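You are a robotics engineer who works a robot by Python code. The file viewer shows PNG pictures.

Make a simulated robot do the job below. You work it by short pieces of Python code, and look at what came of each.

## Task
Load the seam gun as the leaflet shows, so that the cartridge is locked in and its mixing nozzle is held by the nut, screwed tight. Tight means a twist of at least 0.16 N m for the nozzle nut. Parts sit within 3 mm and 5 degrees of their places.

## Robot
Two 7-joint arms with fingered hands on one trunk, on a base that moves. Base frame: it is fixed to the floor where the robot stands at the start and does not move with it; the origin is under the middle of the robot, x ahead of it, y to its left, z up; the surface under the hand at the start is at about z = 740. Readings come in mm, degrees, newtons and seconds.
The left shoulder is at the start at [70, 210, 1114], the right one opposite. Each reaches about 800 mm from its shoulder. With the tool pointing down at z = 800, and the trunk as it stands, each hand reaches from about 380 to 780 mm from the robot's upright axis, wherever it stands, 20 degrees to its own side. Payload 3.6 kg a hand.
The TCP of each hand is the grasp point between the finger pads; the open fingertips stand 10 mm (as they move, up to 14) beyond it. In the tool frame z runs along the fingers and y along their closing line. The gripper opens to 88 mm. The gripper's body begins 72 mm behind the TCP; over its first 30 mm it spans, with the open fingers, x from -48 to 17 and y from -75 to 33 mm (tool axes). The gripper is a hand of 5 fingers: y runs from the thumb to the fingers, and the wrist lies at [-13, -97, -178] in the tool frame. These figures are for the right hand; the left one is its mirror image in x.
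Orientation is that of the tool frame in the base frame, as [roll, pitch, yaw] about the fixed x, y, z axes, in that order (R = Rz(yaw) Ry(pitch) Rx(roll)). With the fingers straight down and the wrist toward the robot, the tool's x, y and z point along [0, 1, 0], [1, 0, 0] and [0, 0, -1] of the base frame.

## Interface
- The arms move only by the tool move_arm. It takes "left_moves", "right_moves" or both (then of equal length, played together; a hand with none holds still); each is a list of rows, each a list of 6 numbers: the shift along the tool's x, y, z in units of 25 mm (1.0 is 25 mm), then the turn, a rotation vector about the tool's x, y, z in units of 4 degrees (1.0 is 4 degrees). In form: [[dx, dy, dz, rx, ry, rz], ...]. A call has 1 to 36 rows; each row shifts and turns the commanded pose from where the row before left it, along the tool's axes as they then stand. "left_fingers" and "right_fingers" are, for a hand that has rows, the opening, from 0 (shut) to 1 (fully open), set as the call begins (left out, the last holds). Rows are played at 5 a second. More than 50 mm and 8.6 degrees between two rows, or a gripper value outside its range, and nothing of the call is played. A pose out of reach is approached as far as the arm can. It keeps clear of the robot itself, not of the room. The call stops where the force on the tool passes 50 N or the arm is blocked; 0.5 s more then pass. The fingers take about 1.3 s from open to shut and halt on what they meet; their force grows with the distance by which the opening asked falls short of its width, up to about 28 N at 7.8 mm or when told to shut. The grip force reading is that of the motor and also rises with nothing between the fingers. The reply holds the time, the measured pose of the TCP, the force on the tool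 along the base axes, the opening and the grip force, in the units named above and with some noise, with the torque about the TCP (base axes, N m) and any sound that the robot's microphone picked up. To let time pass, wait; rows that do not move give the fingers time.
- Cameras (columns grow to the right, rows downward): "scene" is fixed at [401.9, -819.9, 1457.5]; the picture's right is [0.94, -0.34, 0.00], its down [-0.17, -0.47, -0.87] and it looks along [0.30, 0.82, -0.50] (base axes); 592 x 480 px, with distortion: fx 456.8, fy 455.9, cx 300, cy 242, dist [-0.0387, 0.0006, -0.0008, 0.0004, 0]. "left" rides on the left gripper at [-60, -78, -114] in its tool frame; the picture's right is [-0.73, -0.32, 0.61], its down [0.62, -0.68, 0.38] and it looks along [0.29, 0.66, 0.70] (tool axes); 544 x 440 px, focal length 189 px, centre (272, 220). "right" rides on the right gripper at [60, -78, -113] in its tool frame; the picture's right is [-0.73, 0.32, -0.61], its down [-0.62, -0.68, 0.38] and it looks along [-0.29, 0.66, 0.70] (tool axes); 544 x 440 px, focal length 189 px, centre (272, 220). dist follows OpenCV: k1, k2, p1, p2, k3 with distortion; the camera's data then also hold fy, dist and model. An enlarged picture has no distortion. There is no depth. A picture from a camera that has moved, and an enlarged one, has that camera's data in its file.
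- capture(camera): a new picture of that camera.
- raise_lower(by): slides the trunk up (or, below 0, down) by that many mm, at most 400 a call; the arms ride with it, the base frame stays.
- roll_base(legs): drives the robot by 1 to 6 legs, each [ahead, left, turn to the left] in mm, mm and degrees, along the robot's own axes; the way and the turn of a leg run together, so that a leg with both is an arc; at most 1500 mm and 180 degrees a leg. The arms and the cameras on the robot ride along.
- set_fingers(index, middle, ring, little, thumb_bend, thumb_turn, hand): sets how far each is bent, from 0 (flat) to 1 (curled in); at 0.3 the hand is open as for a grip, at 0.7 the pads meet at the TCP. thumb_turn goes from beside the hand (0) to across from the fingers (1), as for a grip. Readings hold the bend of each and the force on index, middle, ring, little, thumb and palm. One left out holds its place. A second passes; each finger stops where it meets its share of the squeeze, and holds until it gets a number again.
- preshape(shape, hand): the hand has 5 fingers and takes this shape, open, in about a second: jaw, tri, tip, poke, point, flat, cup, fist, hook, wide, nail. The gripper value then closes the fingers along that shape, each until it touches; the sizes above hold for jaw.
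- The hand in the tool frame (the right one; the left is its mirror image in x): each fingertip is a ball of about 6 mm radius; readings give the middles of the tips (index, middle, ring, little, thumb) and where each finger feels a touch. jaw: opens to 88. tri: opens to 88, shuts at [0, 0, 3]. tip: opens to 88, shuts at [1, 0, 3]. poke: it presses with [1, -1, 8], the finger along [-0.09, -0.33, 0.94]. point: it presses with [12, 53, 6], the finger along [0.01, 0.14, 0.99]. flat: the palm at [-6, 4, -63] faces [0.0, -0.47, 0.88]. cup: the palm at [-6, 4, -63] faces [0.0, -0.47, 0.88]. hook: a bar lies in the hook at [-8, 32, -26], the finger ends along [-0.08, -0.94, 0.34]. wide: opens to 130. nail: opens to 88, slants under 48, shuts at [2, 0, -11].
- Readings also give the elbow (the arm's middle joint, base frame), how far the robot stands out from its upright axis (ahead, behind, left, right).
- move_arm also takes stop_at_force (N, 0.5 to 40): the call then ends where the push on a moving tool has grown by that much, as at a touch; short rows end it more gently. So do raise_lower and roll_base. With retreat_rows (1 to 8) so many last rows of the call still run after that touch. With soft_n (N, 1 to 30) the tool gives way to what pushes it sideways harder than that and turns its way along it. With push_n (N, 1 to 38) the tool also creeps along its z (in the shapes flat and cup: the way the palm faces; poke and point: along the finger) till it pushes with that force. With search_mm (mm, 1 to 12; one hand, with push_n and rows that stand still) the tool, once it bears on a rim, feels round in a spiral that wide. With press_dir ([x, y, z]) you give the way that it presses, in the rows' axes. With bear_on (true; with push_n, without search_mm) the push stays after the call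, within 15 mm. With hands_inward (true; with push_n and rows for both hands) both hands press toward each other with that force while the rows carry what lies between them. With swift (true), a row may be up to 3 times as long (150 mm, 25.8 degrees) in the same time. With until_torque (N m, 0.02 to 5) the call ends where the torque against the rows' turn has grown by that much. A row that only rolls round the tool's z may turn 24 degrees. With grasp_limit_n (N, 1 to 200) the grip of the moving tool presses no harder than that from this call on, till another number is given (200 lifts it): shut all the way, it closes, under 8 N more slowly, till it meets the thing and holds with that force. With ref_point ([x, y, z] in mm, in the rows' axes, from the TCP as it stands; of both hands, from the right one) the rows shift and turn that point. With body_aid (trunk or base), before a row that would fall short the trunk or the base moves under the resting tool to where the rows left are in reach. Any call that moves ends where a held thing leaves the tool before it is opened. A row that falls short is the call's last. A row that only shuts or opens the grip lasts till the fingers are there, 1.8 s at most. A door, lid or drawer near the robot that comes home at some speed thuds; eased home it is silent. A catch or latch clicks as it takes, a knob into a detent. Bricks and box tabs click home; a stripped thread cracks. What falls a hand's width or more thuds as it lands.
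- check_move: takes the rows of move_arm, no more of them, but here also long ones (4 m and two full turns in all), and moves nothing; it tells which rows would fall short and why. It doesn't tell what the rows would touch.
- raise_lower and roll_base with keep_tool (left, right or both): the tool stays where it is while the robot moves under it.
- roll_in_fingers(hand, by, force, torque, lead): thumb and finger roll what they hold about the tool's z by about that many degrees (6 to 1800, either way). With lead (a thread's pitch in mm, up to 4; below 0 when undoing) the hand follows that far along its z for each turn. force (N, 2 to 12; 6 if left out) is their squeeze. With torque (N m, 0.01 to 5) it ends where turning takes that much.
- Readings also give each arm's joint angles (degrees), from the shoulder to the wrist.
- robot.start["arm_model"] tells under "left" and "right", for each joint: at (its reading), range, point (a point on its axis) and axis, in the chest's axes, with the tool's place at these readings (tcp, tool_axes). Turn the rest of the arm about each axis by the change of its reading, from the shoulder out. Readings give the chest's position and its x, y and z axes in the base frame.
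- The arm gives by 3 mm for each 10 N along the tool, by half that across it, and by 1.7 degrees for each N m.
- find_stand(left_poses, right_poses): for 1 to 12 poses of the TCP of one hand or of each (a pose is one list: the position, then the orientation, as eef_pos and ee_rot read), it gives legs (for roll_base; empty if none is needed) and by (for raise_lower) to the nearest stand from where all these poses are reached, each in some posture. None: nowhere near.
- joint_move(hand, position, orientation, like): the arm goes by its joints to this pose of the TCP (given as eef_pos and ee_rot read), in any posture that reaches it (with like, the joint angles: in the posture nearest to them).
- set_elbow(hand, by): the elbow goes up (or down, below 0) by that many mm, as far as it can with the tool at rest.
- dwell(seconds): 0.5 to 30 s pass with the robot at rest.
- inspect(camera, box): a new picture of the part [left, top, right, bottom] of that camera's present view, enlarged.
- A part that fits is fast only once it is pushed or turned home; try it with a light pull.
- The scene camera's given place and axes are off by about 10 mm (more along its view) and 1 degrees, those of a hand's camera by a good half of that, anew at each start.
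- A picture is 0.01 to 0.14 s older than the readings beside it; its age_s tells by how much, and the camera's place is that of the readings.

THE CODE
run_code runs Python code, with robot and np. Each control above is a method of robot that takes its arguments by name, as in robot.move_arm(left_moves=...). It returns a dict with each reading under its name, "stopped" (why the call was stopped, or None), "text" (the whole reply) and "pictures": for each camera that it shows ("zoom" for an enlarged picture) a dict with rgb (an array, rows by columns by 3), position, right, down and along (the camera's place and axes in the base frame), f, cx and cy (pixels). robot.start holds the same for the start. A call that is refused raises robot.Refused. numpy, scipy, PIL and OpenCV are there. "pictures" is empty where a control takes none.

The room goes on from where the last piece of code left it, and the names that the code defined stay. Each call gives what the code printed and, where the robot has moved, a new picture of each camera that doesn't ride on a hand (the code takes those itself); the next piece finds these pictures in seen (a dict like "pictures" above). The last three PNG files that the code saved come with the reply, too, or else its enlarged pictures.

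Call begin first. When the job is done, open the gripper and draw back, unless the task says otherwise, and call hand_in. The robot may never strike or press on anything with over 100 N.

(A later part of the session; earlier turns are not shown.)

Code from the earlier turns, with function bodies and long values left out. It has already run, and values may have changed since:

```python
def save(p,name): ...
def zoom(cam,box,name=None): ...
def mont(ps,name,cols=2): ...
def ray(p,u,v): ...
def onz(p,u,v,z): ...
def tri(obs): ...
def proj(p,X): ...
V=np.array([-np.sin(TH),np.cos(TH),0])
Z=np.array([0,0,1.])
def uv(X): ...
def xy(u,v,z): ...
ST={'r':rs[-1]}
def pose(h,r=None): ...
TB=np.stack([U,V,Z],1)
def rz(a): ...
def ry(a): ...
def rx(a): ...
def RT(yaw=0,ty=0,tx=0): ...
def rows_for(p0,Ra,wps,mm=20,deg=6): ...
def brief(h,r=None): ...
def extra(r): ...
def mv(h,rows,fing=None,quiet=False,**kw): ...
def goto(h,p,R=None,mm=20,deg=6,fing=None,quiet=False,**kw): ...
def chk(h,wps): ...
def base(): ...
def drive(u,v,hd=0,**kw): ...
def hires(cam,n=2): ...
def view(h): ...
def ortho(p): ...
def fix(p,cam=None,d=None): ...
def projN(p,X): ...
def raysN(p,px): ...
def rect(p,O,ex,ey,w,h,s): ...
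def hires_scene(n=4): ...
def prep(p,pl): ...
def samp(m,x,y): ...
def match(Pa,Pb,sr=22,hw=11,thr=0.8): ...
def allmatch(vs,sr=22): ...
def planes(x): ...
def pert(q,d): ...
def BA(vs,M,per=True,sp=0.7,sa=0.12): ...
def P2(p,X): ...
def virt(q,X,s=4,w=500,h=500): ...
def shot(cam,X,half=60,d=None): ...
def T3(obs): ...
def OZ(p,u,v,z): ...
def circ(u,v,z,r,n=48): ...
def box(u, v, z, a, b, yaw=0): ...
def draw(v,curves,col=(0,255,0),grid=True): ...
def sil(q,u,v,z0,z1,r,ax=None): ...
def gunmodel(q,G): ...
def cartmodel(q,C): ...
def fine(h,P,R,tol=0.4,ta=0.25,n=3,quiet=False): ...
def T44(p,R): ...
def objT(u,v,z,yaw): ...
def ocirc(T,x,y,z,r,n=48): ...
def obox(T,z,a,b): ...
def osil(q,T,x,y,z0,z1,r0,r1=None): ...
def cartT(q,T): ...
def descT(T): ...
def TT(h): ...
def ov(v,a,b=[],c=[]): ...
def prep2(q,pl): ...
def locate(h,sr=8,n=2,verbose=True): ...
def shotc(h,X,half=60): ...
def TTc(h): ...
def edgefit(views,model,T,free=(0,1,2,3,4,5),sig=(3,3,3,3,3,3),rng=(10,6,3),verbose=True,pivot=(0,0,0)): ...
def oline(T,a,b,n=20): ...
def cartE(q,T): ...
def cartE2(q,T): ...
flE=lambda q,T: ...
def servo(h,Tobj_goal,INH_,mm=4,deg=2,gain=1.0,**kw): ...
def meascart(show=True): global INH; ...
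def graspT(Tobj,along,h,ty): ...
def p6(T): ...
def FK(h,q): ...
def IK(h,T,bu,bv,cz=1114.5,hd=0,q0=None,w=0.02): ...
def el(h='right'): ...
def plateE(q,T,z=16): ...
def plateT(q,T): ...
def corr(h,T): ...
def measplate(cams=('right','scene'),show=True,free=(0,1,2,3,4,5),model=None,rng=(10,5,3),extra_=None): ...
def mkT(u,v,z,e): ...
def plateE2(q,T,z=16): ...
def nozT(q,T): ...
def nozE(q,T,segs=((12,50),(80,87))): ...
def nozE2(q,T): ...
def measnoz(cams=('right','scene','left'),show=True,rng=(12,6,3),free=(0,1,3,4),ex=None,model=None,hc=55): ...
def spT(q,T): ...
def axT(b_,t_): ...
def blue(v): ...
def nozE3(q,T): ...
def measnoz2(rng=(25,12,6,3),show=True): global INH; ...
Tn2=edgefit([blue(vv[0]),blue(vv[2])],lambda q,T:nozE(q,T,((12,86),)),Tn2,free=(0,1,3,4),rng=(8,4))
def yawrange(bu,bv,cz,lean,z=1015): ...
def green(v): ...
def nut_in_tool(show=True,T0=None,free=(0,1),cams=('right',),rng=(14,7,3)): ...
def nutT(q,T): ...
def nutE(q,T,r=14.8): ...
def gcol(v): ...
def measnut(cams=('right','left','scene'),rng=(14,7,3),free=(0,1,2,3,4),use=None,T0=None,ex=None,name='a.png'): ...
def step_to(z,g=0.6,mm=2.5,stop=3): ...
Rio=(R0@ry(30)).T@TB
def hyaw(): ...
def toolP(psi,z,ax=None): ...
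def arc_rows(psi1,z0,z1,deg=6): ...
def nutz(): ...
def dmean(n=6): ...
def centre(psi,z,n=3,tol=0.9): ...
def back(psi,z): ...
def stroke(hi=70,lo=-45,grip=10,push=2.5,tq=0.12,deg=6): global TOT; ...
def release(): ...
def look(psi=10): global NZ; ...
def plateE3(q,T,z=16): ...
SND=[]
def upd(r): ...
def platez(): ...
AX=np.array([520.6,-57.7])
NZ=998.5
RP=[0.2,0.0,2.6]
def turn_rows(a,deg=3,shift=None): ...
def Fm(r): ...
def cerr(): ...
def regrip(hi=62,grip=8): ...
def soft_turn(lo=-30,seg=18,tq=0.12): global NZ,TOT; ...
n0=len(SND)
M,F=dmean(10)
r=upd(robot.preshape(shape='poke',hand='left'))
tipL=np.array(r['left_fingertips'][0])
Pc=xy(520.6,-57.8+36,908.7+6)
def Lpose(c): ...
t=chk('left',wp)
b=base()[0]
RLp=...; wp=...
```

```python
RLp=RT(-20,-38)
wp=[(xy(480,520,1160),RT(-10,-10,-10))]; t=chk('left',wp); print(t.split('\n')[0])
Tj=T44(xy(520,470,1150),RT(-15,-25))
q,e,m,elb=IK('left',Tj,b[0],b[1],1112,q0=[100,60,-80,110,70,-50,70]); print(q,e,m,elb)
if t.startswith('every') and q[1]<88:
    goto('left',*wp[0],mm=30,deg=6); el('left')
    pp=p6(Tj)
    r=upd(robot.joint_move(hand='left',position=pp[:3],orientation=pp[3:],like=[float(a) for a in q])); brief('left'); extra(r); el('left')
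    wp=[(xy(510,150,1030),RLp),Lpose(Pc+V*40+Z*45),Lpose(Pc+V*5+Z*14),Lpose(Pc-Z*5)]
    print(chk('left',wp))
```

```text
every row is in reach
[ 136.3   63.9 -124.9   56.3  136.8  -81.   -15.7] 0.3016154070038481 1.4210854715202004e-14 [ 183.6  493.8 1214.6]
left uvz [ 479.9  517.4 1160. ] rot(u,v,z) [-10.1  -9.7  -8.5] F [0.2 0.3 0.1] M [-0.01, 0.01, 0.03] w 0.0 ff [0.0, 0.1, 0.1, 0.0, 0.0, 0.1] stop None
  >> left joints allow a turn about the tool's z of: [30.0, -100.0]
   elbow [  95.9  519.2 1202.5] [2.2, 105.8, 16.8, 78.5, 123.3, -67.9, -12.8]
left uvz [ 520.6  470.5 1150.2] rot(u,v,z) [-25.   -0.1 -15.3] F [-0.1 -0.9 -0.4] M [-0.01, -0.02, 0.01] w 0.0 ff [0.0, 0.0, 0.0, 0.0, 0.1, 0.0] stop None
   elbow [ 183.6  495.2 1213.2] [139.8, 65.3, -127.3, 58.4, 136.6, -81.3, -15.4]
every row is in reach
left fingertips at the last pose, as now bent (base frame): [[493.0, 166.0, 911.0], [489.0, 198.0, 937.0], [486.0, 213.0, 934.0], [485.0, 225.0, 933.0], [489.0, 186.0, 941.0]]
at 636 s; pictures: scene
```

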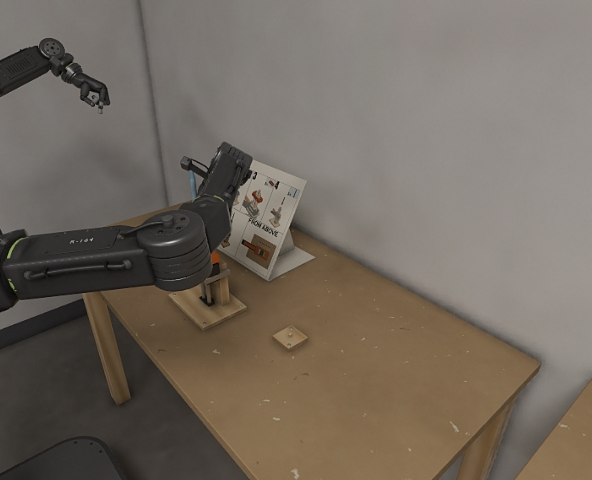

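```python
goto('left',*wp[0],mm=25,deg=5); el('left'); goto('left',*wp[1],mm=12,deg=4); el('left')
upd(robot.dwell(seconds=0.5)); locate('left',sr=10)
tipL=np.array(ST['r']['left_fingertips'][0])
goto('left',*Lpose(Pc+V*3+Z*12),mm=5,stop_at_force=3); upd(robot.dwell(seconds=0.5)); locate('left')
print('tip',uv((TTc('left')@np.append(ST['r']['left_fingertips'][0],1))[:3])); brief('right')
Xp=xy(520,-30,950); locate('right',verbose=False)
mont([virt(shotc(h,Xp,100),Xp,3.5,600,700) for h in ('right','left')],'a.png',2)
```

```text
left uvz [ 510.7  149.5 1029.1] rot(u,v,z) [-37.8   0.3 -19.8] F [-0.1 -0.3  0.3] M [0.01, -0.01, 0.01] w 0.0 ff [0.0, 0.1, 0.0, 0.0, 0.0, 0.0] stop None
  >> left joints allow a turn about the tool's z of: [80.0, -110.0]
   elbow [ 227.6  472.9 1196.9] [124.0, 58.8, -123.0, 108.6, 126.1, -34.0, 24.9]
left uvz [520.2  22.6 963.9] rot(u,v,z) [-38.1  -0.2 -19.7] F [-0.3  1.2  0.3] M [0.0, 0.01, 0.0] w 0.0 ff [0.0, 0.0, 0.0, 0.0, 0.0, 0.1] stop None
  >> left joints allow a turn about the tool's z of: [100.0, -120.0]
   elbow [ 309.9  373.8 1238.4] [122.4, 32.6, -135.4, 107.9, 113.0, -7.5, 50.1]
locate left n 319 147 med px 0.11 dpos [-0.6  1.3 -0.3] drot [0.12, -0.14, 0.06]
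left uvz [522.8 -16.5 928.4] rot(u,v,z) [-38.7   0.2 -20.4] F [-0.2  0.6  0.8] M [-0.0, -0.04, -0.02] w 0.0 ff [0.0, 0.1, 0.1, 0.0, 0.0, 0.0] stop None
  >> left joints allow a turn about the tool's z of: [100.0, 0.0]
locate left n 347 182 med px 0.12 dpos [-0.4  1.6  0.7] drot [0.04, -0.11, -0.0]
tip [521.3 -17.3 928.7]
right uvz [ 522.7  -59.5 1015.9] rot(u,v,z) [30.1 -0.1 49.6] F [ 0.4 -0.1 -0.1] M [-0.02, 0.03, 0.0] w 46.8 ff [0.1, 0.0, 0.0, 0.0, 0.1, 0.0] stop None
at 647 s; pictures: scene, a.png
```

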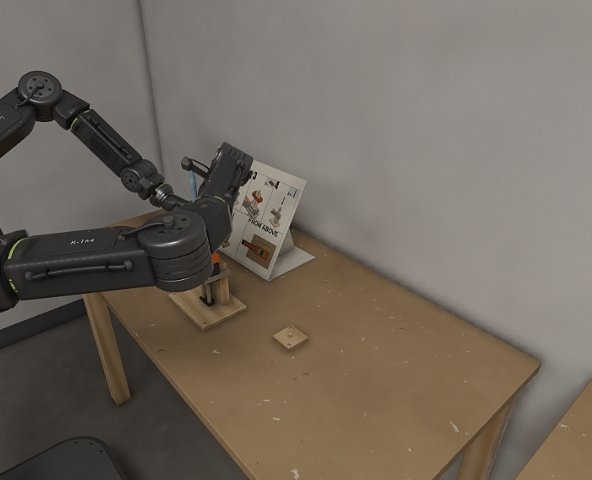

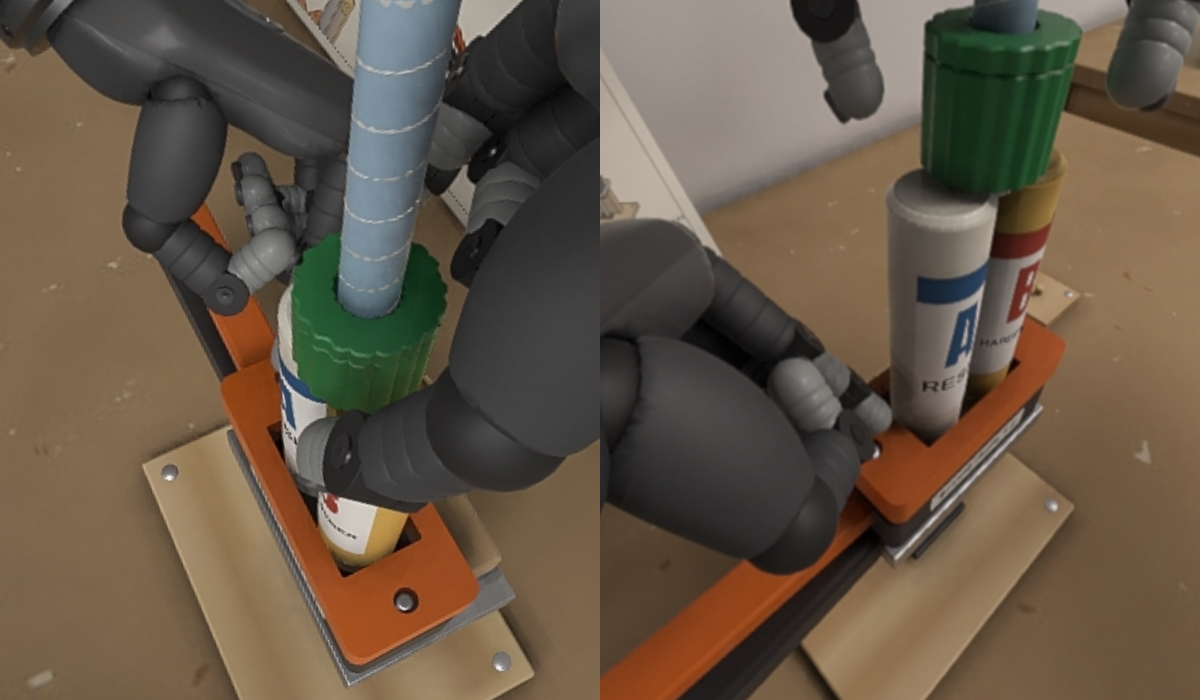

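```python
p,R=pose('left'); goto('left',p+xy(-0.5,-3.5,-8),mm=2,stop_at_force=3)
goto('left',pose('left')[0]-Z*10,mm=1,stop_at_force=3)
def ltip(): return uv((TTc('left')@np.append(ST['r']['left_fingertips'][0],1))[:3])
print(ltip(),ST['r'].get('left_touch'))
dl=[float(a) for a in pose('left')[1].T@(-Z)]
r=mv('left',[[0]*6]*14,push_n=12,press_dir=dl,bear_on=True); print(TB.T@np.array(r['left_mean force']),ltip(),r.get('left_touch'))
r=upd(robot.dwell(seconds=1)); print(TB.T@np.array(r['left_mean force']))
locate('left',verbose=False)
mont([virt(shotc(h,Xp,100),Xp,3.5,600,700) for h in ('right','left')],'a.png',2)
```

```text
left uvz [521.1 -19.8 919.4] rot(u,v,z) [-38.7   0.2 -20.4] F [0.6 0.3 0.6] M [0.0, 0.0, -0.01] w 0.0 ff [0.1, 0.0, 0.0, 0.1, 0.1, 0.0] stop None
  >> left joints allow a turn about the tool's z of: [10.0, 0.0]
   SOUND 650.6 heard: snap
left uvz [523.7 -20.2 917.3] rot(u,v,z) [-38.7   0.2 -20.4] F [-0.   2.2  2.2] M [0.04, 0.01, -0.01] w 0.0 ff [2.5, 0.0, 0.1, 0.1, 0.0, 0.1] stop stopped in row 6 (left hand): the force on the tool changed by as much as was asked; the commanded pose now lies on the row's line, as far along as the tool got
  >> left joints allow a turn about the tool's z of: [10.0, 0.0] | heard: snap | stopped in row 6 (left hand): the force on the tool changed by as much as was asked; the commanded pose now lies on the row's line, as far along as the tool got
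[521.5 -20.8 917.5] [[1.9, 0.3, 7.4], None, None, None, None]
left uvz [523.2 -20.6 917.3] rot(u,v,z) [-38.6  -0.1 -20.3] F [ 0.1  1.  12.4] M [-0.04, -0.02, -0.03] w 0.0 ff [12.3, 0.0, 0.0, 0.1, 0.0, 0.0] stop None
  >> left joints allow a turn about the tool's z of: [10.0, 0.0]
[ 0.   0.1 11. ] [521.1 -21.2 917.5] [[1.5, 1.8, 8.0], None, None, None, None]
[-1.2  0.9 12.8]
at 655 s; pictures: scene, a.png
```

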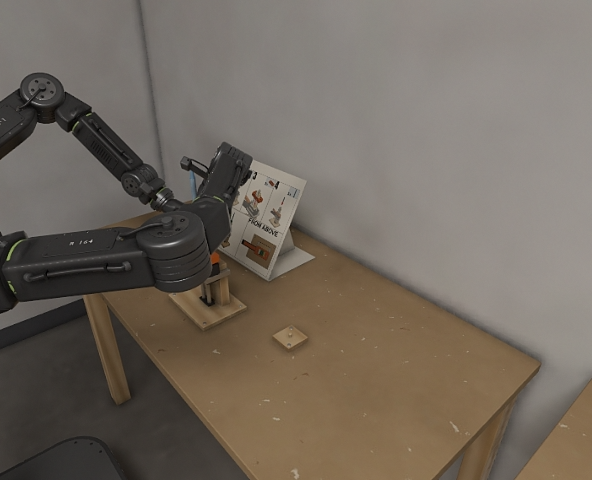

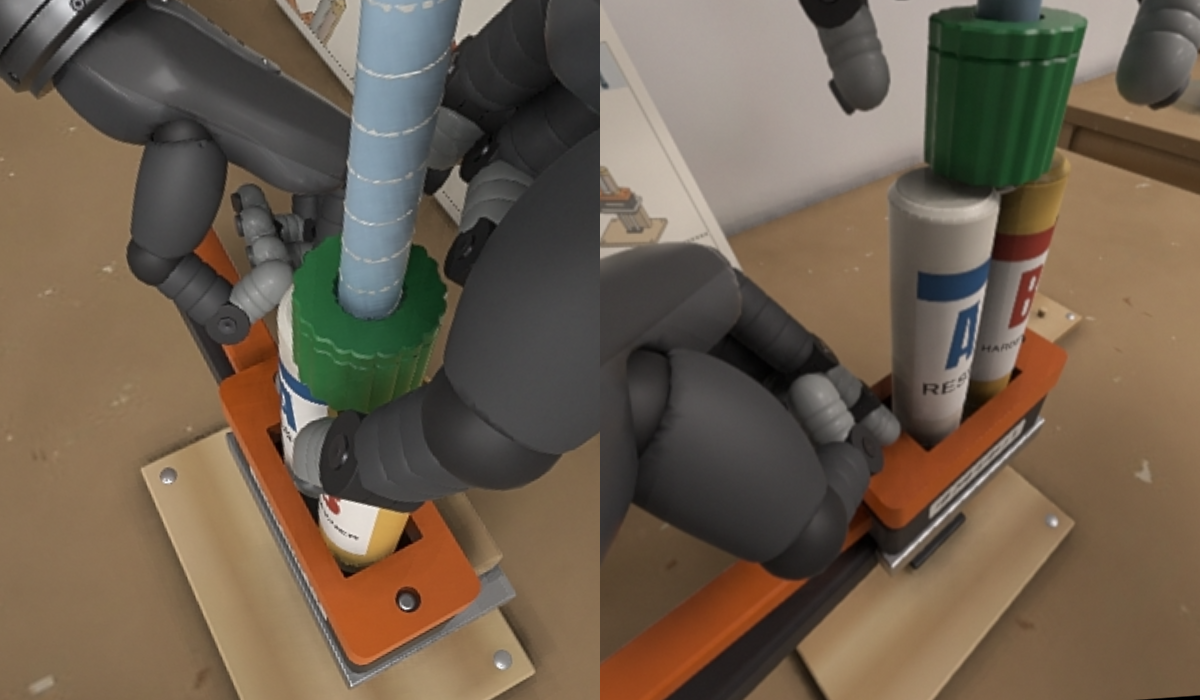

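```python
NZ=996.2; locate('right',verbose=False)
e=cerr(); mv('right',turn_rows(-4,2,-xy(*e)*0.8)+[[0]*6]*2,quiet=True,ref_point=RP)
for i in range(3):
    e=cerr()
    if np.linalg.norm(e)<0.8: break
    mv('right',turn_rows(-2,2,-xy(*e)*0.7)+[[0]*6]*2,quiet=True,ref_point=RP)
M0,F0=dmean(8); print('zero',np.round(M0,3).tolist(),F0,cerr(),hyaw())
mv('right',[[0]*6]*6,0.0,grasp_limit_n=5,quiet=True); r=mv('right',[[0]*6]*5,0.0,grasp_limit_n=16,quiet=True,soft_n=1)
M,F=dmean(4); print('gripped M',np.round(M,3).tolist(),'F',F,r['right_finger forces'],'left',ST['r']['left_mean force'])
n0=len(SND)
for i in range(14):
    r=mv('right',turn_rows(-2.5,1.25)+[[0]*6]*2,quiet=True,ref_point=RP,until_torque=0.12,soft_n=1)
    M,F=dmean(5); r=ST['r']; print('yaw %.1f'%hyaw(),'Mz %.3f'%M[2],'F',F,r['right_finger forces'][0],r['right_finger forces'][4],'left Fz',r['left_mean force'][2])
    if M[2]>0.21 or len(SND)>n0 or np.linalg.norm(F)>3: break
M,F=dmean(10); print('held M',np.round(M,3).tolist(),'F',F)
Xu=xy(520.5,-58,1010); mont([virt(shotc(h,Xu,45),Xu,7,600,600) for h in ('right','left')],'a.png',2)
```

```text
zero [-0.008, -0.01, -0.001] [ 0.1 -0.1  0. ] [-0.7 -0.3 -0.9] 39.74939658536308
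gripped M [0.02, -0.005, 0.038] F [-2.8  5.  -0.1] [10.4, 0.1, 0.0, 0.0, 7.0, 0.0] left [0.01, -2.41, 12.18]
yaw 37.2 Mz -0.032 F [-4.   6.1  0.1] 13.9 12.9 left Fz 12.82
held M [0.045, 0.069, -0.1] F [-7.8 10.9  0.8]
at 681 s; pictures: scene, a.png
```

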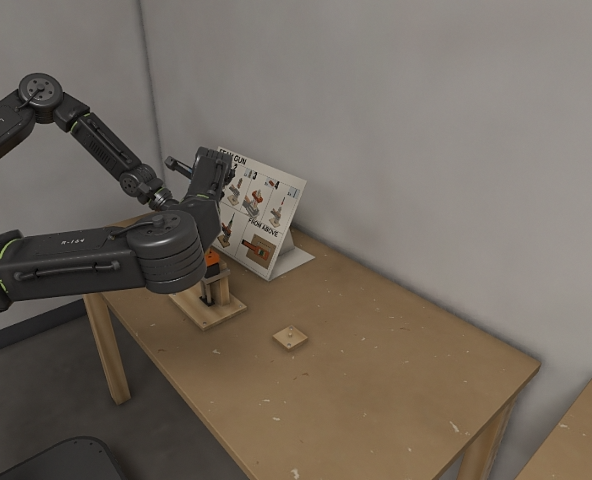

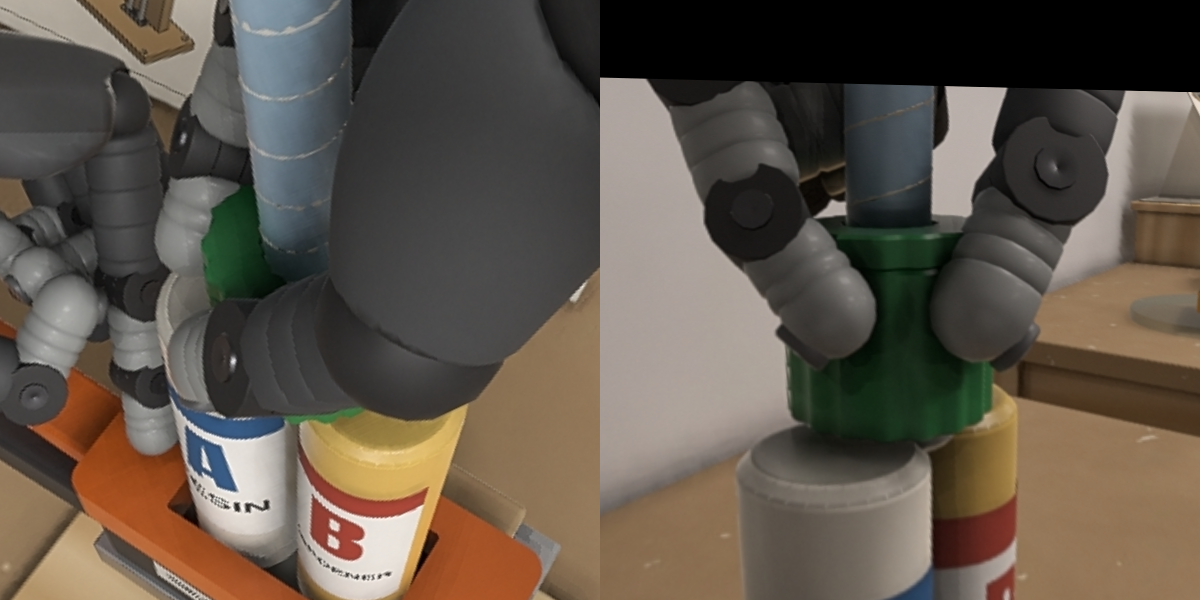

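```python
print('before',cerr(),ST['r']['right_finger forces'],ST['r']['right_fingertips'],ST['r'].get('right_touch'))
r=mv('right',[[0]*6]*6,0.53); print(cerr(),Fm(r),'left',r['left_wrist_force'])
P,R=toolP(40,NZ); goto('right',P,R,mm=2,deg=1.5,stop_at_force=3)
r=upd(robot.dwell(seconds=1)); print(cerr(),'left',r['left_mean force'])
locate('right'); locate('left')
Xu=xy(520.5,-58,1030); vv=[virt(shotc(h,Xu,100),Xu,4.5,600,900) for h in ('right','left')]
Tnut=objT(AX[0],AX[1],NZ,0)
mont([ov(v,nutT(v,Tnut),nozT(v,Tn2)) for v in vv],'a.png',2); print(SND)
```

```text
before [-6.3 10.2  1.3] [14.0, 4.9, 0.1, 0.0, 16.4, 0.1] [[2.1, 6.3, 1.6], [-7.3, -1.7, -48.9], [-22.6, -4.0, -55.1], [-31.9, -3.1, -60.3], [-0.7, -13.2, 2.5]] [[-0.3, 6.3, -1.3], [-2.6, 0.4, -30.7], None, None, [-1.4, -13.5, -4.4]]
right uvz [ 514.8  -44.8 1016. ] rot(u,v,z) [30.5  0.3 37. ] F [ 1.4  0.1 -1.1] M [0.0, 0.04, 0.04] w 46.5 ff [0.1, 2.0, 0.1, 0.0, 0.0, 0.1] stop None
  >> right joints allow a turn about the tool's z of: [110.0, -60.0]
[-6.2 13.3  0. ] [ 0.7 -0.3 -0.1] left [-9.1, 5.7, 12.8]
right uvz [ 525.2  -67.7 1016.5] rot(u,v,z) [29.8 -0.2 40.2] F [-0.5 -0.1 -0.3] M [0.02, -0.01, -0.01] w 46.5 ff [0.0, 0.1, 0.0, 0.1, 0.0, 0.0] stop None
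  >> right joints allow a turn about the tool's z of: [110.0, -60.0]
[ 4.4 -9.8  0.6] left [-8.94, 6.34, 12.12]
locate right n 408 286 med px 0.09 dpos [ 0.2  0.1 -0. ] drot [0.03, -0.02, -0.08]
locate left n 372 213 med px 0.14 dpos [ 0.4  1.9 -0.2] drot [-0.03, -0.17, -0.01]
[(474.1, 'heard: snap'), (618.5, 'heard: pop'), (650.6, 'heard: snap')]
at 689 s; pictures: scene, a.png
```

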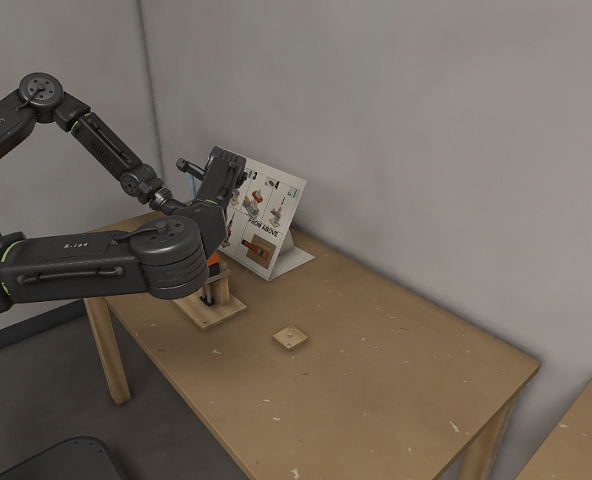

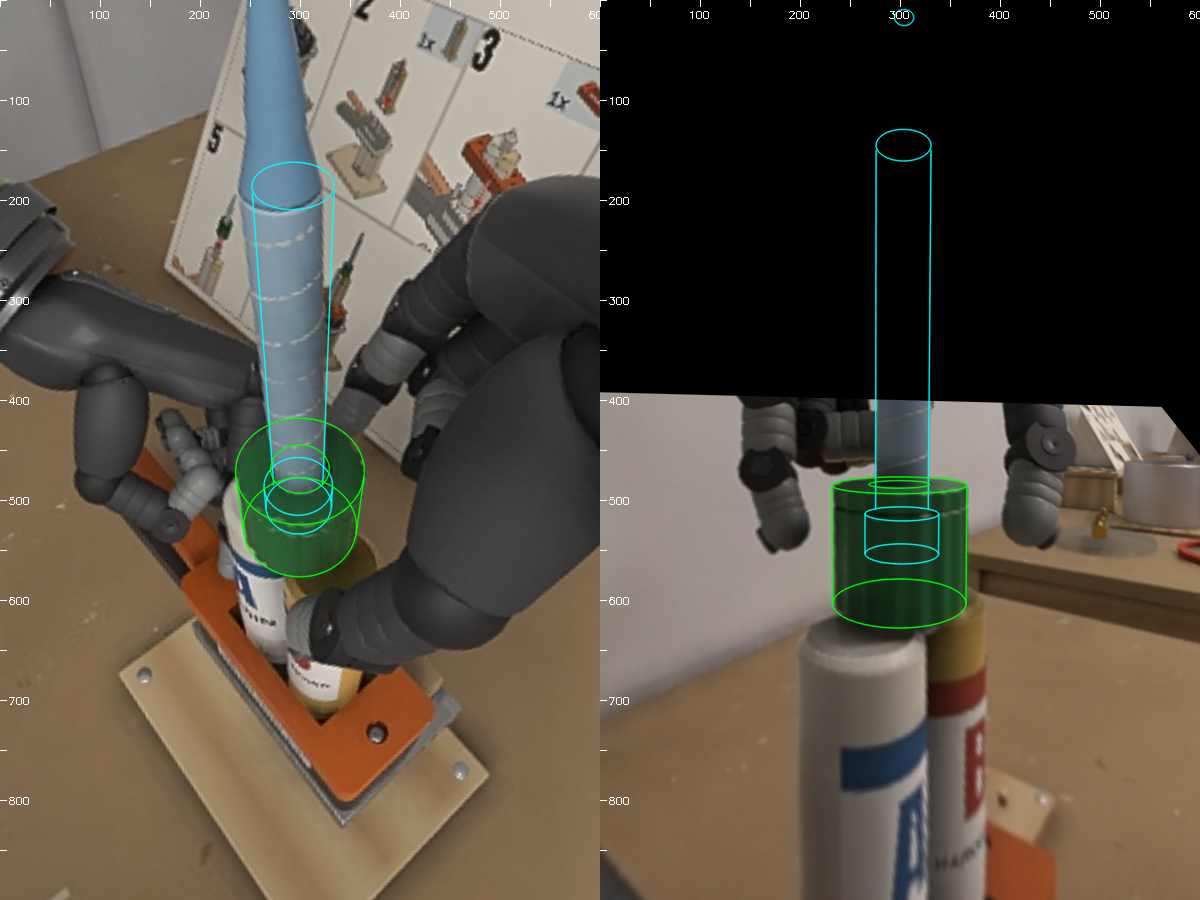

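```python
print(ST['r']['text']); print(base()); print('ltip',ltip()); brief('left')
Xp=xy(520,-30,920); mont([virt(shotc(h,Xp,70),Xp,5,700,700) for h in ('right','left')],'a.png',2)
```

```text
time_s: 689.1
left_eef_pos: [492.1, 169.4, 917.3]
left_ee_rot: [-179.8, 38.7, 90.3]
left_wrist_force: [-9.1, 5.7, 12.1]
left_mean force: [-8.94, 6.34, 12.12]
left_still pressing with: 12
left_moment: [-0.03, 0.03, -0.04]
left_width: 0.0
left_gripper_force: 0.1
left_shape: poke
left_bend: [0.71, 0.93, 0.95, 0.96, 1.0, 1.0]
left_finger forces: [15.0, 0.0, 0.1, 0.1, 0.0, 0.1]
left_fingertips: [[-2.6, 0.1, 3.3], [7.0, -2.8, -38.6], [20.7, -6.2, -45.7], [31.0, -7.5, -52.1], [-5.6, -2.7, -34.4]]
left_touch: [[2.0, 2.6, 8.1], -, -, -, -]
left_joint angles: [120.7, 18.6, -143.4, 103.4, 113.7, 4.9, 56.4]
left_elbow: [205.7, 403.5, 1239.4]
right_eef_pos: [515.2, 122.3, 1016.6]
right_ee_rot: [179.8, -29.8, 151.0]
right_wrist_force: [0.2, 0.1, 0.0]
right_mean force: [0.08, 0.21, 0.11]
right_moment: [0.0, 0.01, -0.02]
right_width: 46.5
right_gripper_force: 0.0
right_shape: tip
right_bend: [0.48, 0.93, 0.95, 0.96, 0.49, 1.0]
right_finger forces: [0.0, 0.0, 0.0, 0.0, 0.1, 0.0]
right_fingertips: [[-0.4, 29.0, 3.9], [-7.9, -2.5, -40.0], [-21.2, -6.1, -46.6], [-30.9, -5.2, -52.2], [-0.1, -29.6, 2.8]]
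right_joint angles: [97.1, 47.2, -90.2, 94.4, 118.7, -53.7, 10.2]
right_elbow: [416.1, -272.0, 1138.4]
trunk travel left (down, up): [-645.0, 295.0]
robot x, y, heading: [-10.6, 17.2, 20.3]
stands out: [593.0, 267.0, 364.0, 480.0]
chest position: [-6.1, 16.0, 1109.7]
chest axes: [[0.9369, 0.3497, -0.0005], [-0.3497, 0.9369, -0.0013], [0.0, 0.0014, 1.0]]
(array([-3.8, 19.8]), -0.3999999999999986)
ltip [519.3 -17.5 916.2]
left uvz [520.2 -15.5 917.3] rot(u,v,z) [-38.7   0.2 -20.5] F [-6.5  8.5 12.1] M [-0.02, 0.04, -0.04] w 0.0 ff [15.0, 0.0, 0.1, 0.1, 0.0, 0.1] stop None
at 689 s; pictures: a.png
```

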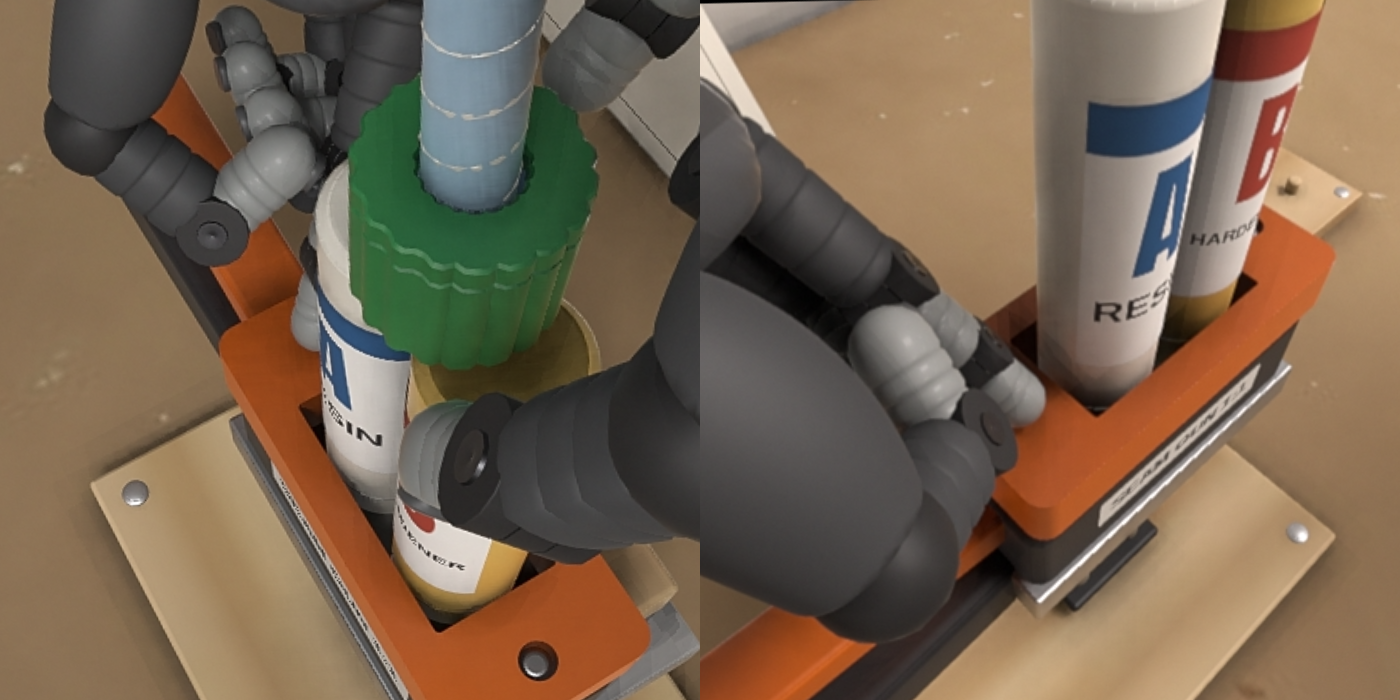

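```python
p,R=pose('left'); F=TB.T@np.array(ST['r']['left_mean force'])
goto('left',p+Z*10+xy(F[0],F[1],0)*0.25,mm=2); upd(robot.dwell(seconds=0.5)); locate('left',verbose=False); print('ltip',ltip())
for i in range(2):
    e=np.array([520.6,-21.0,921])-ltip()
    if np.linalg.norm(e[:2])>1: goto('left',pose('left')[0]+xy(*e)*0.8,mm=2,stop_at_force=3,quiet=True); print('ltip',ltip())
goto('left',pose('left')[0]-Z*10,mm=1,stop_at_force=3)
dl=[float(a) for a in pose('left')[1].T@(-Z)]
r=mv('left',[[0]*6]*12,push_n=12,press_dir=dl,bear_on=True); print(ltip())
P,R=toolP(48,NZ); goto('right',P,R,mm=3,deg=3,quiet=True); upd(robot.dwell(seconds=0.5)); locate('right',verbose=False); print(cerr())
e=cerr(); mv('right',turn_rows(-4,2,-xy(*e)*0.8)+[[0]*6]*2,quiet=True,ref_point=RP)
for i in range(4):
    e=cerr(); print(e)
    if np.linalg.norm(e)<0.7: break
    mv('right',turn_rows(-1.5,2,-xy(*e)*0.6)+[[0]*6]*2,quiet=True,ref_point=RP)
upd(robot.dwell(seconds=0.5)); locate('right',verbose=False); print('err',cerr(),hyaw()); brief('left')
Xu=xy(520.5,-58,1010); vv=[virt(shotc(h,Xu,45),Xu,7,600,600) for h in ('right','left')]
Tnut=edgefit([gcol(v) for v in vv],nutE,objT(AX[0],AX[1],NZ,0),free=(0,1,2),rng=(8,4,3))
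mont([ov(v,nutT(v,Tnut)) for v in vv],'a.png',2)
```

```text
left uvz [521.5 -18.  921.9] rot(u,v,z) [-38.7   0.2 -20.4] F [-0.1 -0.6 -0.3] M [-0.02, 0.01, 0.0] w 0.0 ff [0.1, 0.0, 0.0, 0.1, 0.0, 0.0] stop None
  >> left joints allow a turn about the tool's z of: [10.0, 0.0]
ltip [520.2 -20.2 921.8]
left uvz [520.7 -17.1 916.6] rot(u,v,z) [-38.7   0.2 -20.4] F [0.1 0.8 1.9] M [0.0, 0.0, -0.01] w 0.0 ff [2.1, 0.0, 0.1, 0.0, 0.0, 0.0] stop stopped in row 9 (left hand): the force on the tool changed by as much as was asked; the commanded pose now lies on the row's line, as far along as the tool got
  >> left joints allow a turn about the tool's z of: [10.0, 0.0] | stopped in row 9 (left hand): the force on the tool changed by as much as was asked; the commanded pose now lies on the row's line, as far along as the tool got
left uvz [520.3 -17.1 916.9] rot(u,v,z) [-38.8  -0.2 -20.4] F [-0.6  0.8 13.2] M [-0.06, 0.01, -0.02] w 0.0 ff [12.8, 0.1, 0.0, 0.0, 0.0, 0.0] stop None
  >> left joints allow a turn about the tool's z of: [10.0, 0.0]
[519.9 -19.7 916.9]
[0.3 1.  1.2]
[-0.6  0.4 -0.1]
err [-1.1  0.4  0.6] 44.149999961922795
left uvz [521.7 -19.7 917.1] rot(u,v,z) [-38.8  -0.2 -20.4] F [ 1.9 -1.4 10.5] M [-0.02, -0.0, -0.01] w 0.0 ff [11.0, 0.0, 0.1, 0.1, 0.0, 0.0] stop None
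edgefit d [-0.1, -0.5, 0.71] n 179 med 0.78 -> uvz [520.5 -58.2 996.9] tilt(u,v) yaw [0. 0. 0.]
at 701 s; pictures: scene, a.png
```

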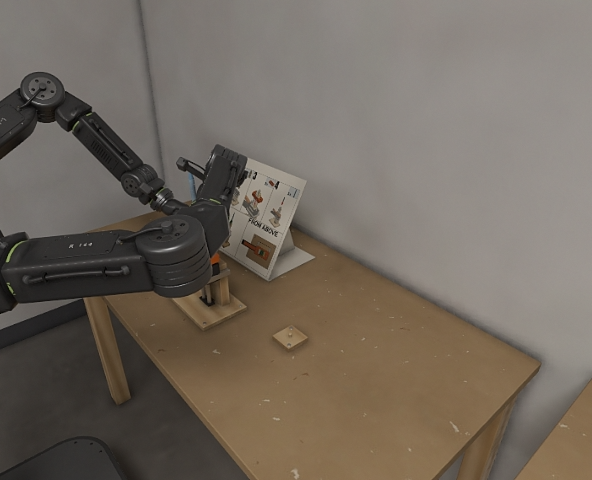

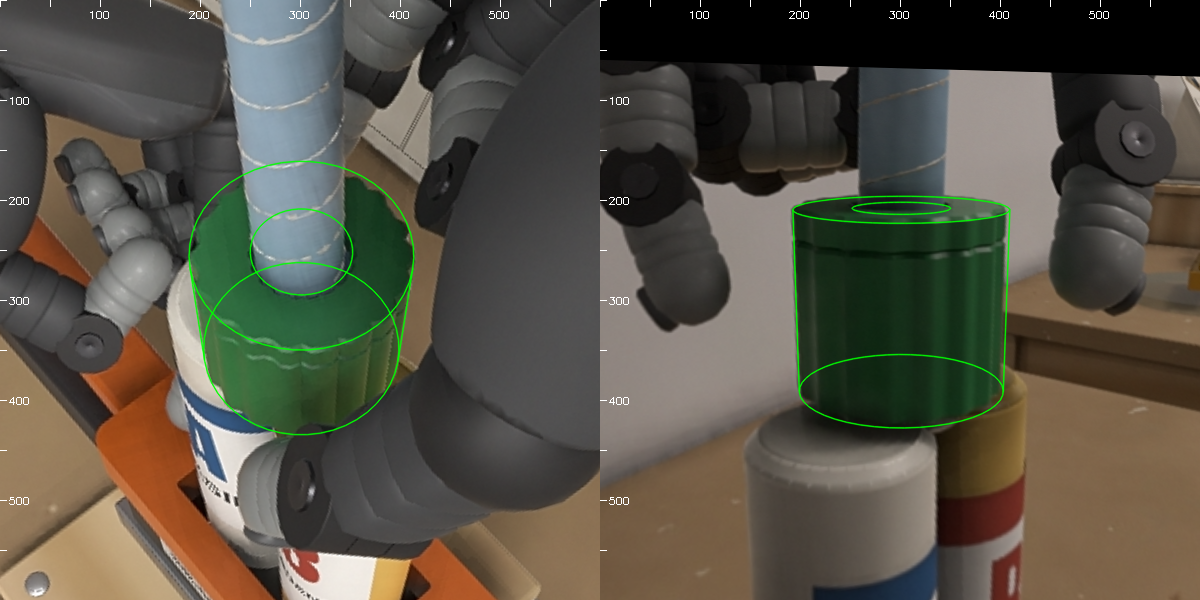

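```python
AX=np.array([520.5,-58.1])
for i in range(4):
    e=cerr(); print(e)
    if np.hypot(e[0],e[1])<0.7: break
    mv('right',turn_rows(-1,2,-xy(e[0],e[1],0)*0.6)+[[0]*6]*2,quiet=True,ref_point=RP)
r=mv('right',[[0]*6]*6,0.0,grasp_limit_n=5,quiet=True); print('5N',Fm(r),cerr())
r=mv('right',[[0]*6]*3,0.0,grasp_limit_n=15,quiet=True); F=Fm(r); print('15N',F,r['right_finger forces'],cerr())
n0=len(SND); M=np.zeros(3)
if np.linalg.norm(F)<3.5:
    for i in range(14):
        r=mv('right',turn_rows(-2.5,1.25)+[[0]*6],quiet=True,ref_point=RP,until_torque=0.12)
        M,F=dmean(4); r=ST['r']; print('yaw %.1f'%hyaw(),'Mz %.3f'%M[2],'F',F,r['right_finger forces'][0],r['right_finger forces'][4],'err',cerr(),'left',TB.T@np.array(r['left_mean force']))
        if M[2]>0.215 or len(SND)>n0 or np.linalg.norm(F)>5: break
    if np.linalg.norm(F)<=5: M,F=dmean(8); print('held M',np.round(M,3).tolist(),'F',F)
if np.linalg.norm(F)>5 or M[2]<0.02: release(); print('released')
mont([virt(shotc(h,Xu,45),Xu,7,600,600) for h in ('right','left')],'a.png',2)
```

```text
[-1.   0.8  0.6]
[-1.  -0.2  1.1]
[ 0.5 -1.3  0.8]
[0.6 0.9 1. ]
5N [0.1 0.2 0.1] [ 1.   2.5 -0.5]
15N [ 0.  -0.4  0. ] [13.6, 0.0, 0.0, 0.1, 14.2, 0.1] [-0.4 -0.1  0.2]
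yaw 37.8 Mz 0.047 F [-0.2 -0.1  0.2] 14.6 14.5 err [0.9 1.6 1.4] left [ 6.9  0.8 13.3]
yaw 35.5 Mz 0.118 F [ 0.8 -0.2  1.2] 15.3 15.3 err [-0.1  0.4  1.1] left [ 7.8  1.1 12.7]
yaw 32.5 Mz 0.022 F [-0.4  3.3 -0.1] 14.8 13.8 err [-0.5  1.   1.5] left [ 8.5 -0.8 11.8]
yaw 30.1 Mz 0.068 F [-1.7  3.8  0.4] 15.5 14.5 err [-0.6  3.1  0.6] left [ 9.  -0.6 11.8]
yaw 27.9 Mz 0.062 F [-1.5  4.7 -0.1] 15.7 13.5 err [-1.2  3.2  0.9] left [ 7.5  0.2 12. ]
yaw 25.3 Mz 0.098 F [-0.1  4.3  0.5] 17.0 13.5 err [-1.3  2.1  1.4] left [ 1.2  3.9 13.1]
yaw 22.8 Mz 0.170 F [-0.3  3.8  0.1] 16.7 13.6 err [-0.8  2.3  1.2] left [ 0.9  3.4 12.1]
yaw 20.3 Mz 0.163 F [ 0.1  4.5 -0.1] 16.8 13.1 err [-1.2  2.7  1.5] left [-2.6  5.  13.3]
yaw 17.7 Mz 0.105 F [ 0.5  4.8 -0.2] 14.4 10.9 err [-1.8  4.4  0.4] left [-7.1  6.8 13.6]
yaw 15.4 Mz 0.087 F [-1.2 12.6  0.3] 17.5 10.9 err [-0.3  7.3  1.7] left [-4.7  6.4 10.6]
released
at 747 s; pictures: scene, a.png
```

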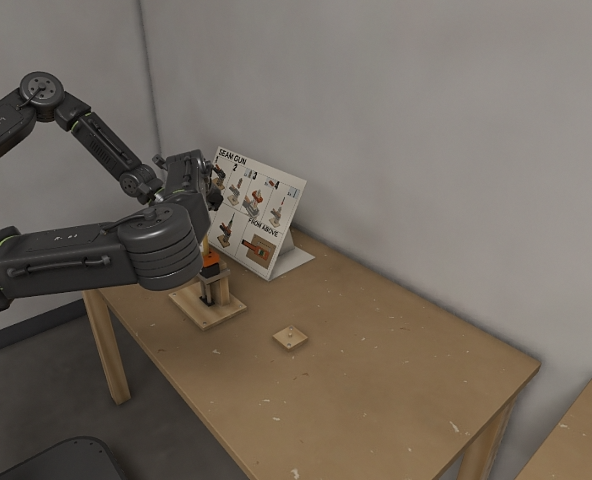

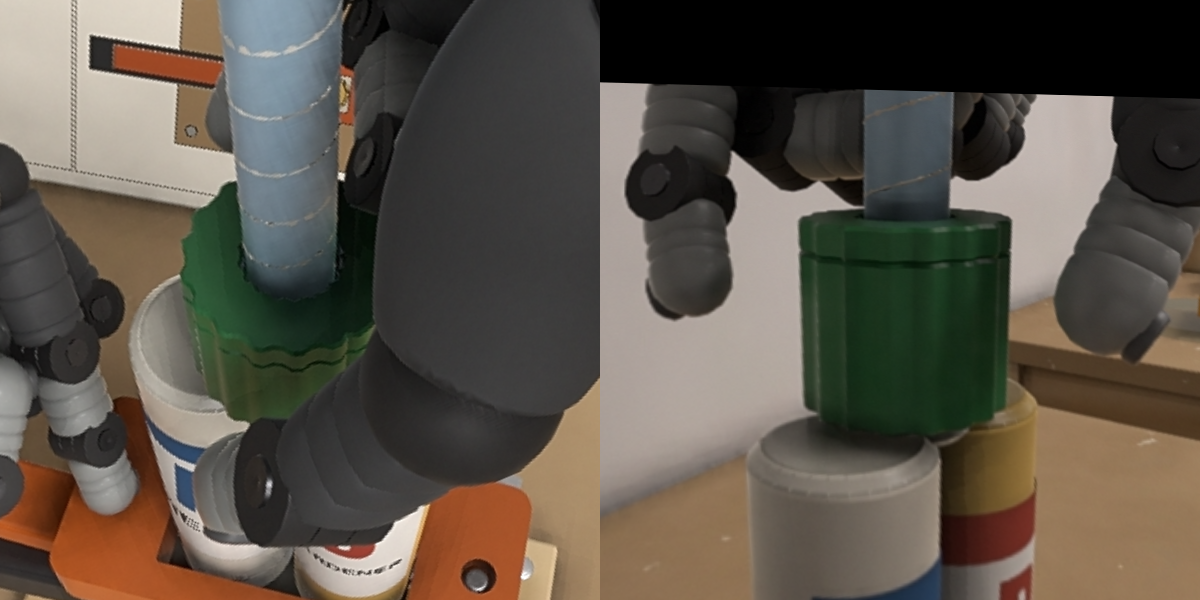

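```python
p,R=pose('left'); F=TB.T@np.array(ST['r']['left_wrist_force'])
goto('left',p+Z*10+xy(F[0],F[1],0)*0.25,mm=2,quiet=True)
p,R=pose('right'); hz=R[:,2].copy(); hz[2]=0; hz/=np.linalg.norm(hz)
goto('right',p-hz*55+Z*3,mm=6,stop_at_force=3)
upd(robot.preshape(shape='tri',hand='right')); mv('right',[[0]*6]*4,0.55)
IDE=T44(np.array([0.0,0.0,2.8])-17.5*Rio[:,2],Rio); RP=[0.,0.,2.8]
P,R=toolP(32,NZ); goto('right',P-hz*40,R,mm=8,deg=4,quiet=True); goto('right',P,R,mm=4,stop_at_force=3)
upd(robot.dwell(seconds=0.5)); locate('left',verbose=False); print('ltip',ltip())
for i in range(2):
    e=np.array([520.6,-21.0,921])-ltip()
    if np.linalg.norm(e[:2])>1: goto('left',pose('left')[0]+xy(*e)*0.8,mm=2,stop_at_force=3,quiet=True); print('ltip',ltip())
goto('left',pose('left')[0]-Z*10,mm=1,stop_at_force=3)
dl=[float(a) for a in pose('left')[1].T@(-Z)]
r=mv('left',[[0]*6]*10,push_n=12,press_dir=dl); print(ltip())
for i in range(2): r=upd(robot.dwell(seconds=1)); print(TB.T@np.array(r['left_mean force']))
locate('right',verbose=False); locate('left',verbose=False); print('err',cerr(),hyaw())
vv=[virt(shotc(h,Xu,45),Xu,7,600,600) for h in ('right','left')]
Tnut=edgefit([gcol(v) for v in vv],nutE,objT(AX[0],AX[1],NZ,0),free=(0,1,2),rng=(8,4,3))
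mont([ov(v,nutT(v,Tnut)) for v in vv],'a.png',2)
```

```text
right uvz [ 535.7 -105.2 1020.8] rot(u,v,z) [29.9 -0.1 15.4] F [-0.4 -0.3 -1. ] M [-0.01, -0.05, 0.0] w 46.9 ff [0.0, 0.0, 0.0, 0.0, 0.0, 0.0] stop None
  >> right joints allow a turn about the tool's z of: [100.0, -90.0]
right uvz [ 535.7 -105.  1021. ] rot(u,v,z) [29.9 -0.2 15.3] F [ 0.7  0.8 -0.3] M [0.02, -0.04, 0.01] w 49.8 ff [0.0, 0.1, 0.1, 0.1, 0.0, 0.0] stop None
  >> right joints allow a turn about the tool's z of: [100.0, -90.0]
right uvz [ 521.7  -59.2 1014.8] rot(u,v,z) [29.6  0.2 32.1] F [0.4 0.4 0. ] M [0.03, -0.0, 0.06] w 49.8 ff [0.0, 0.1, 0.1, 0.0, 0.1, 0.0] stop None
  >> right joints allow a turn about the tool's z of: [110.0, -70.0]
ltip [519.  -20.4 919.6]
ltip [519.7 -18.3 921.7]
ltip [519.7 -20.4 920.2]
left uvz [522.3 -18.2 918. ] rot(u,v,z) [-38.7   0.2 -20.4] F [-0.3  1.3  2.8] M [-0.03, -0.01, 0.04] w 0.0 ff [2.3, 0.0, 0.1, 0.1, 0.0, 0.0] stop stopped in row 7 (left hand): the force on the tool changed by as much as was asked; the commanded pose now lies on the row's line, as far along as the tool got
  >> left joints allow a turn about the tool's z of: [10.0, 0.0] | stopped in row 7 (left hand): the force on the tool changed by as much as was asked; the commanded pose now lies on the row's line, as far along as the tool got
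left uvz [522.2 -18.5 918.1] rot(u,v,z) [-38.9  -0.2 -20.4] F [ 2.  -0.6 10.6] M [-0.04, -0.02, 0.0] w 0.0 ff [10.8, 0.0, 0.1, 0.0, 0.0, 0.0] stop None
  >> left joints allow a turn about the tool's z of: [10.0, 0.0]
[520.8 -20.5 917.8]
[ 2.  -1.1 10.5]
[ 2.2 -0.8 10.8]
err [-0.7  0.5  0.5] 32.149394224576305
edgefit d [-0.03, 0.01, -0.36] n 196 med 0.59 -> uvz [520.5 -58.1 995.8] tilt(u,v) yaw [0. 0. 0.]
at 767 s; pictures: scene, a.png
```

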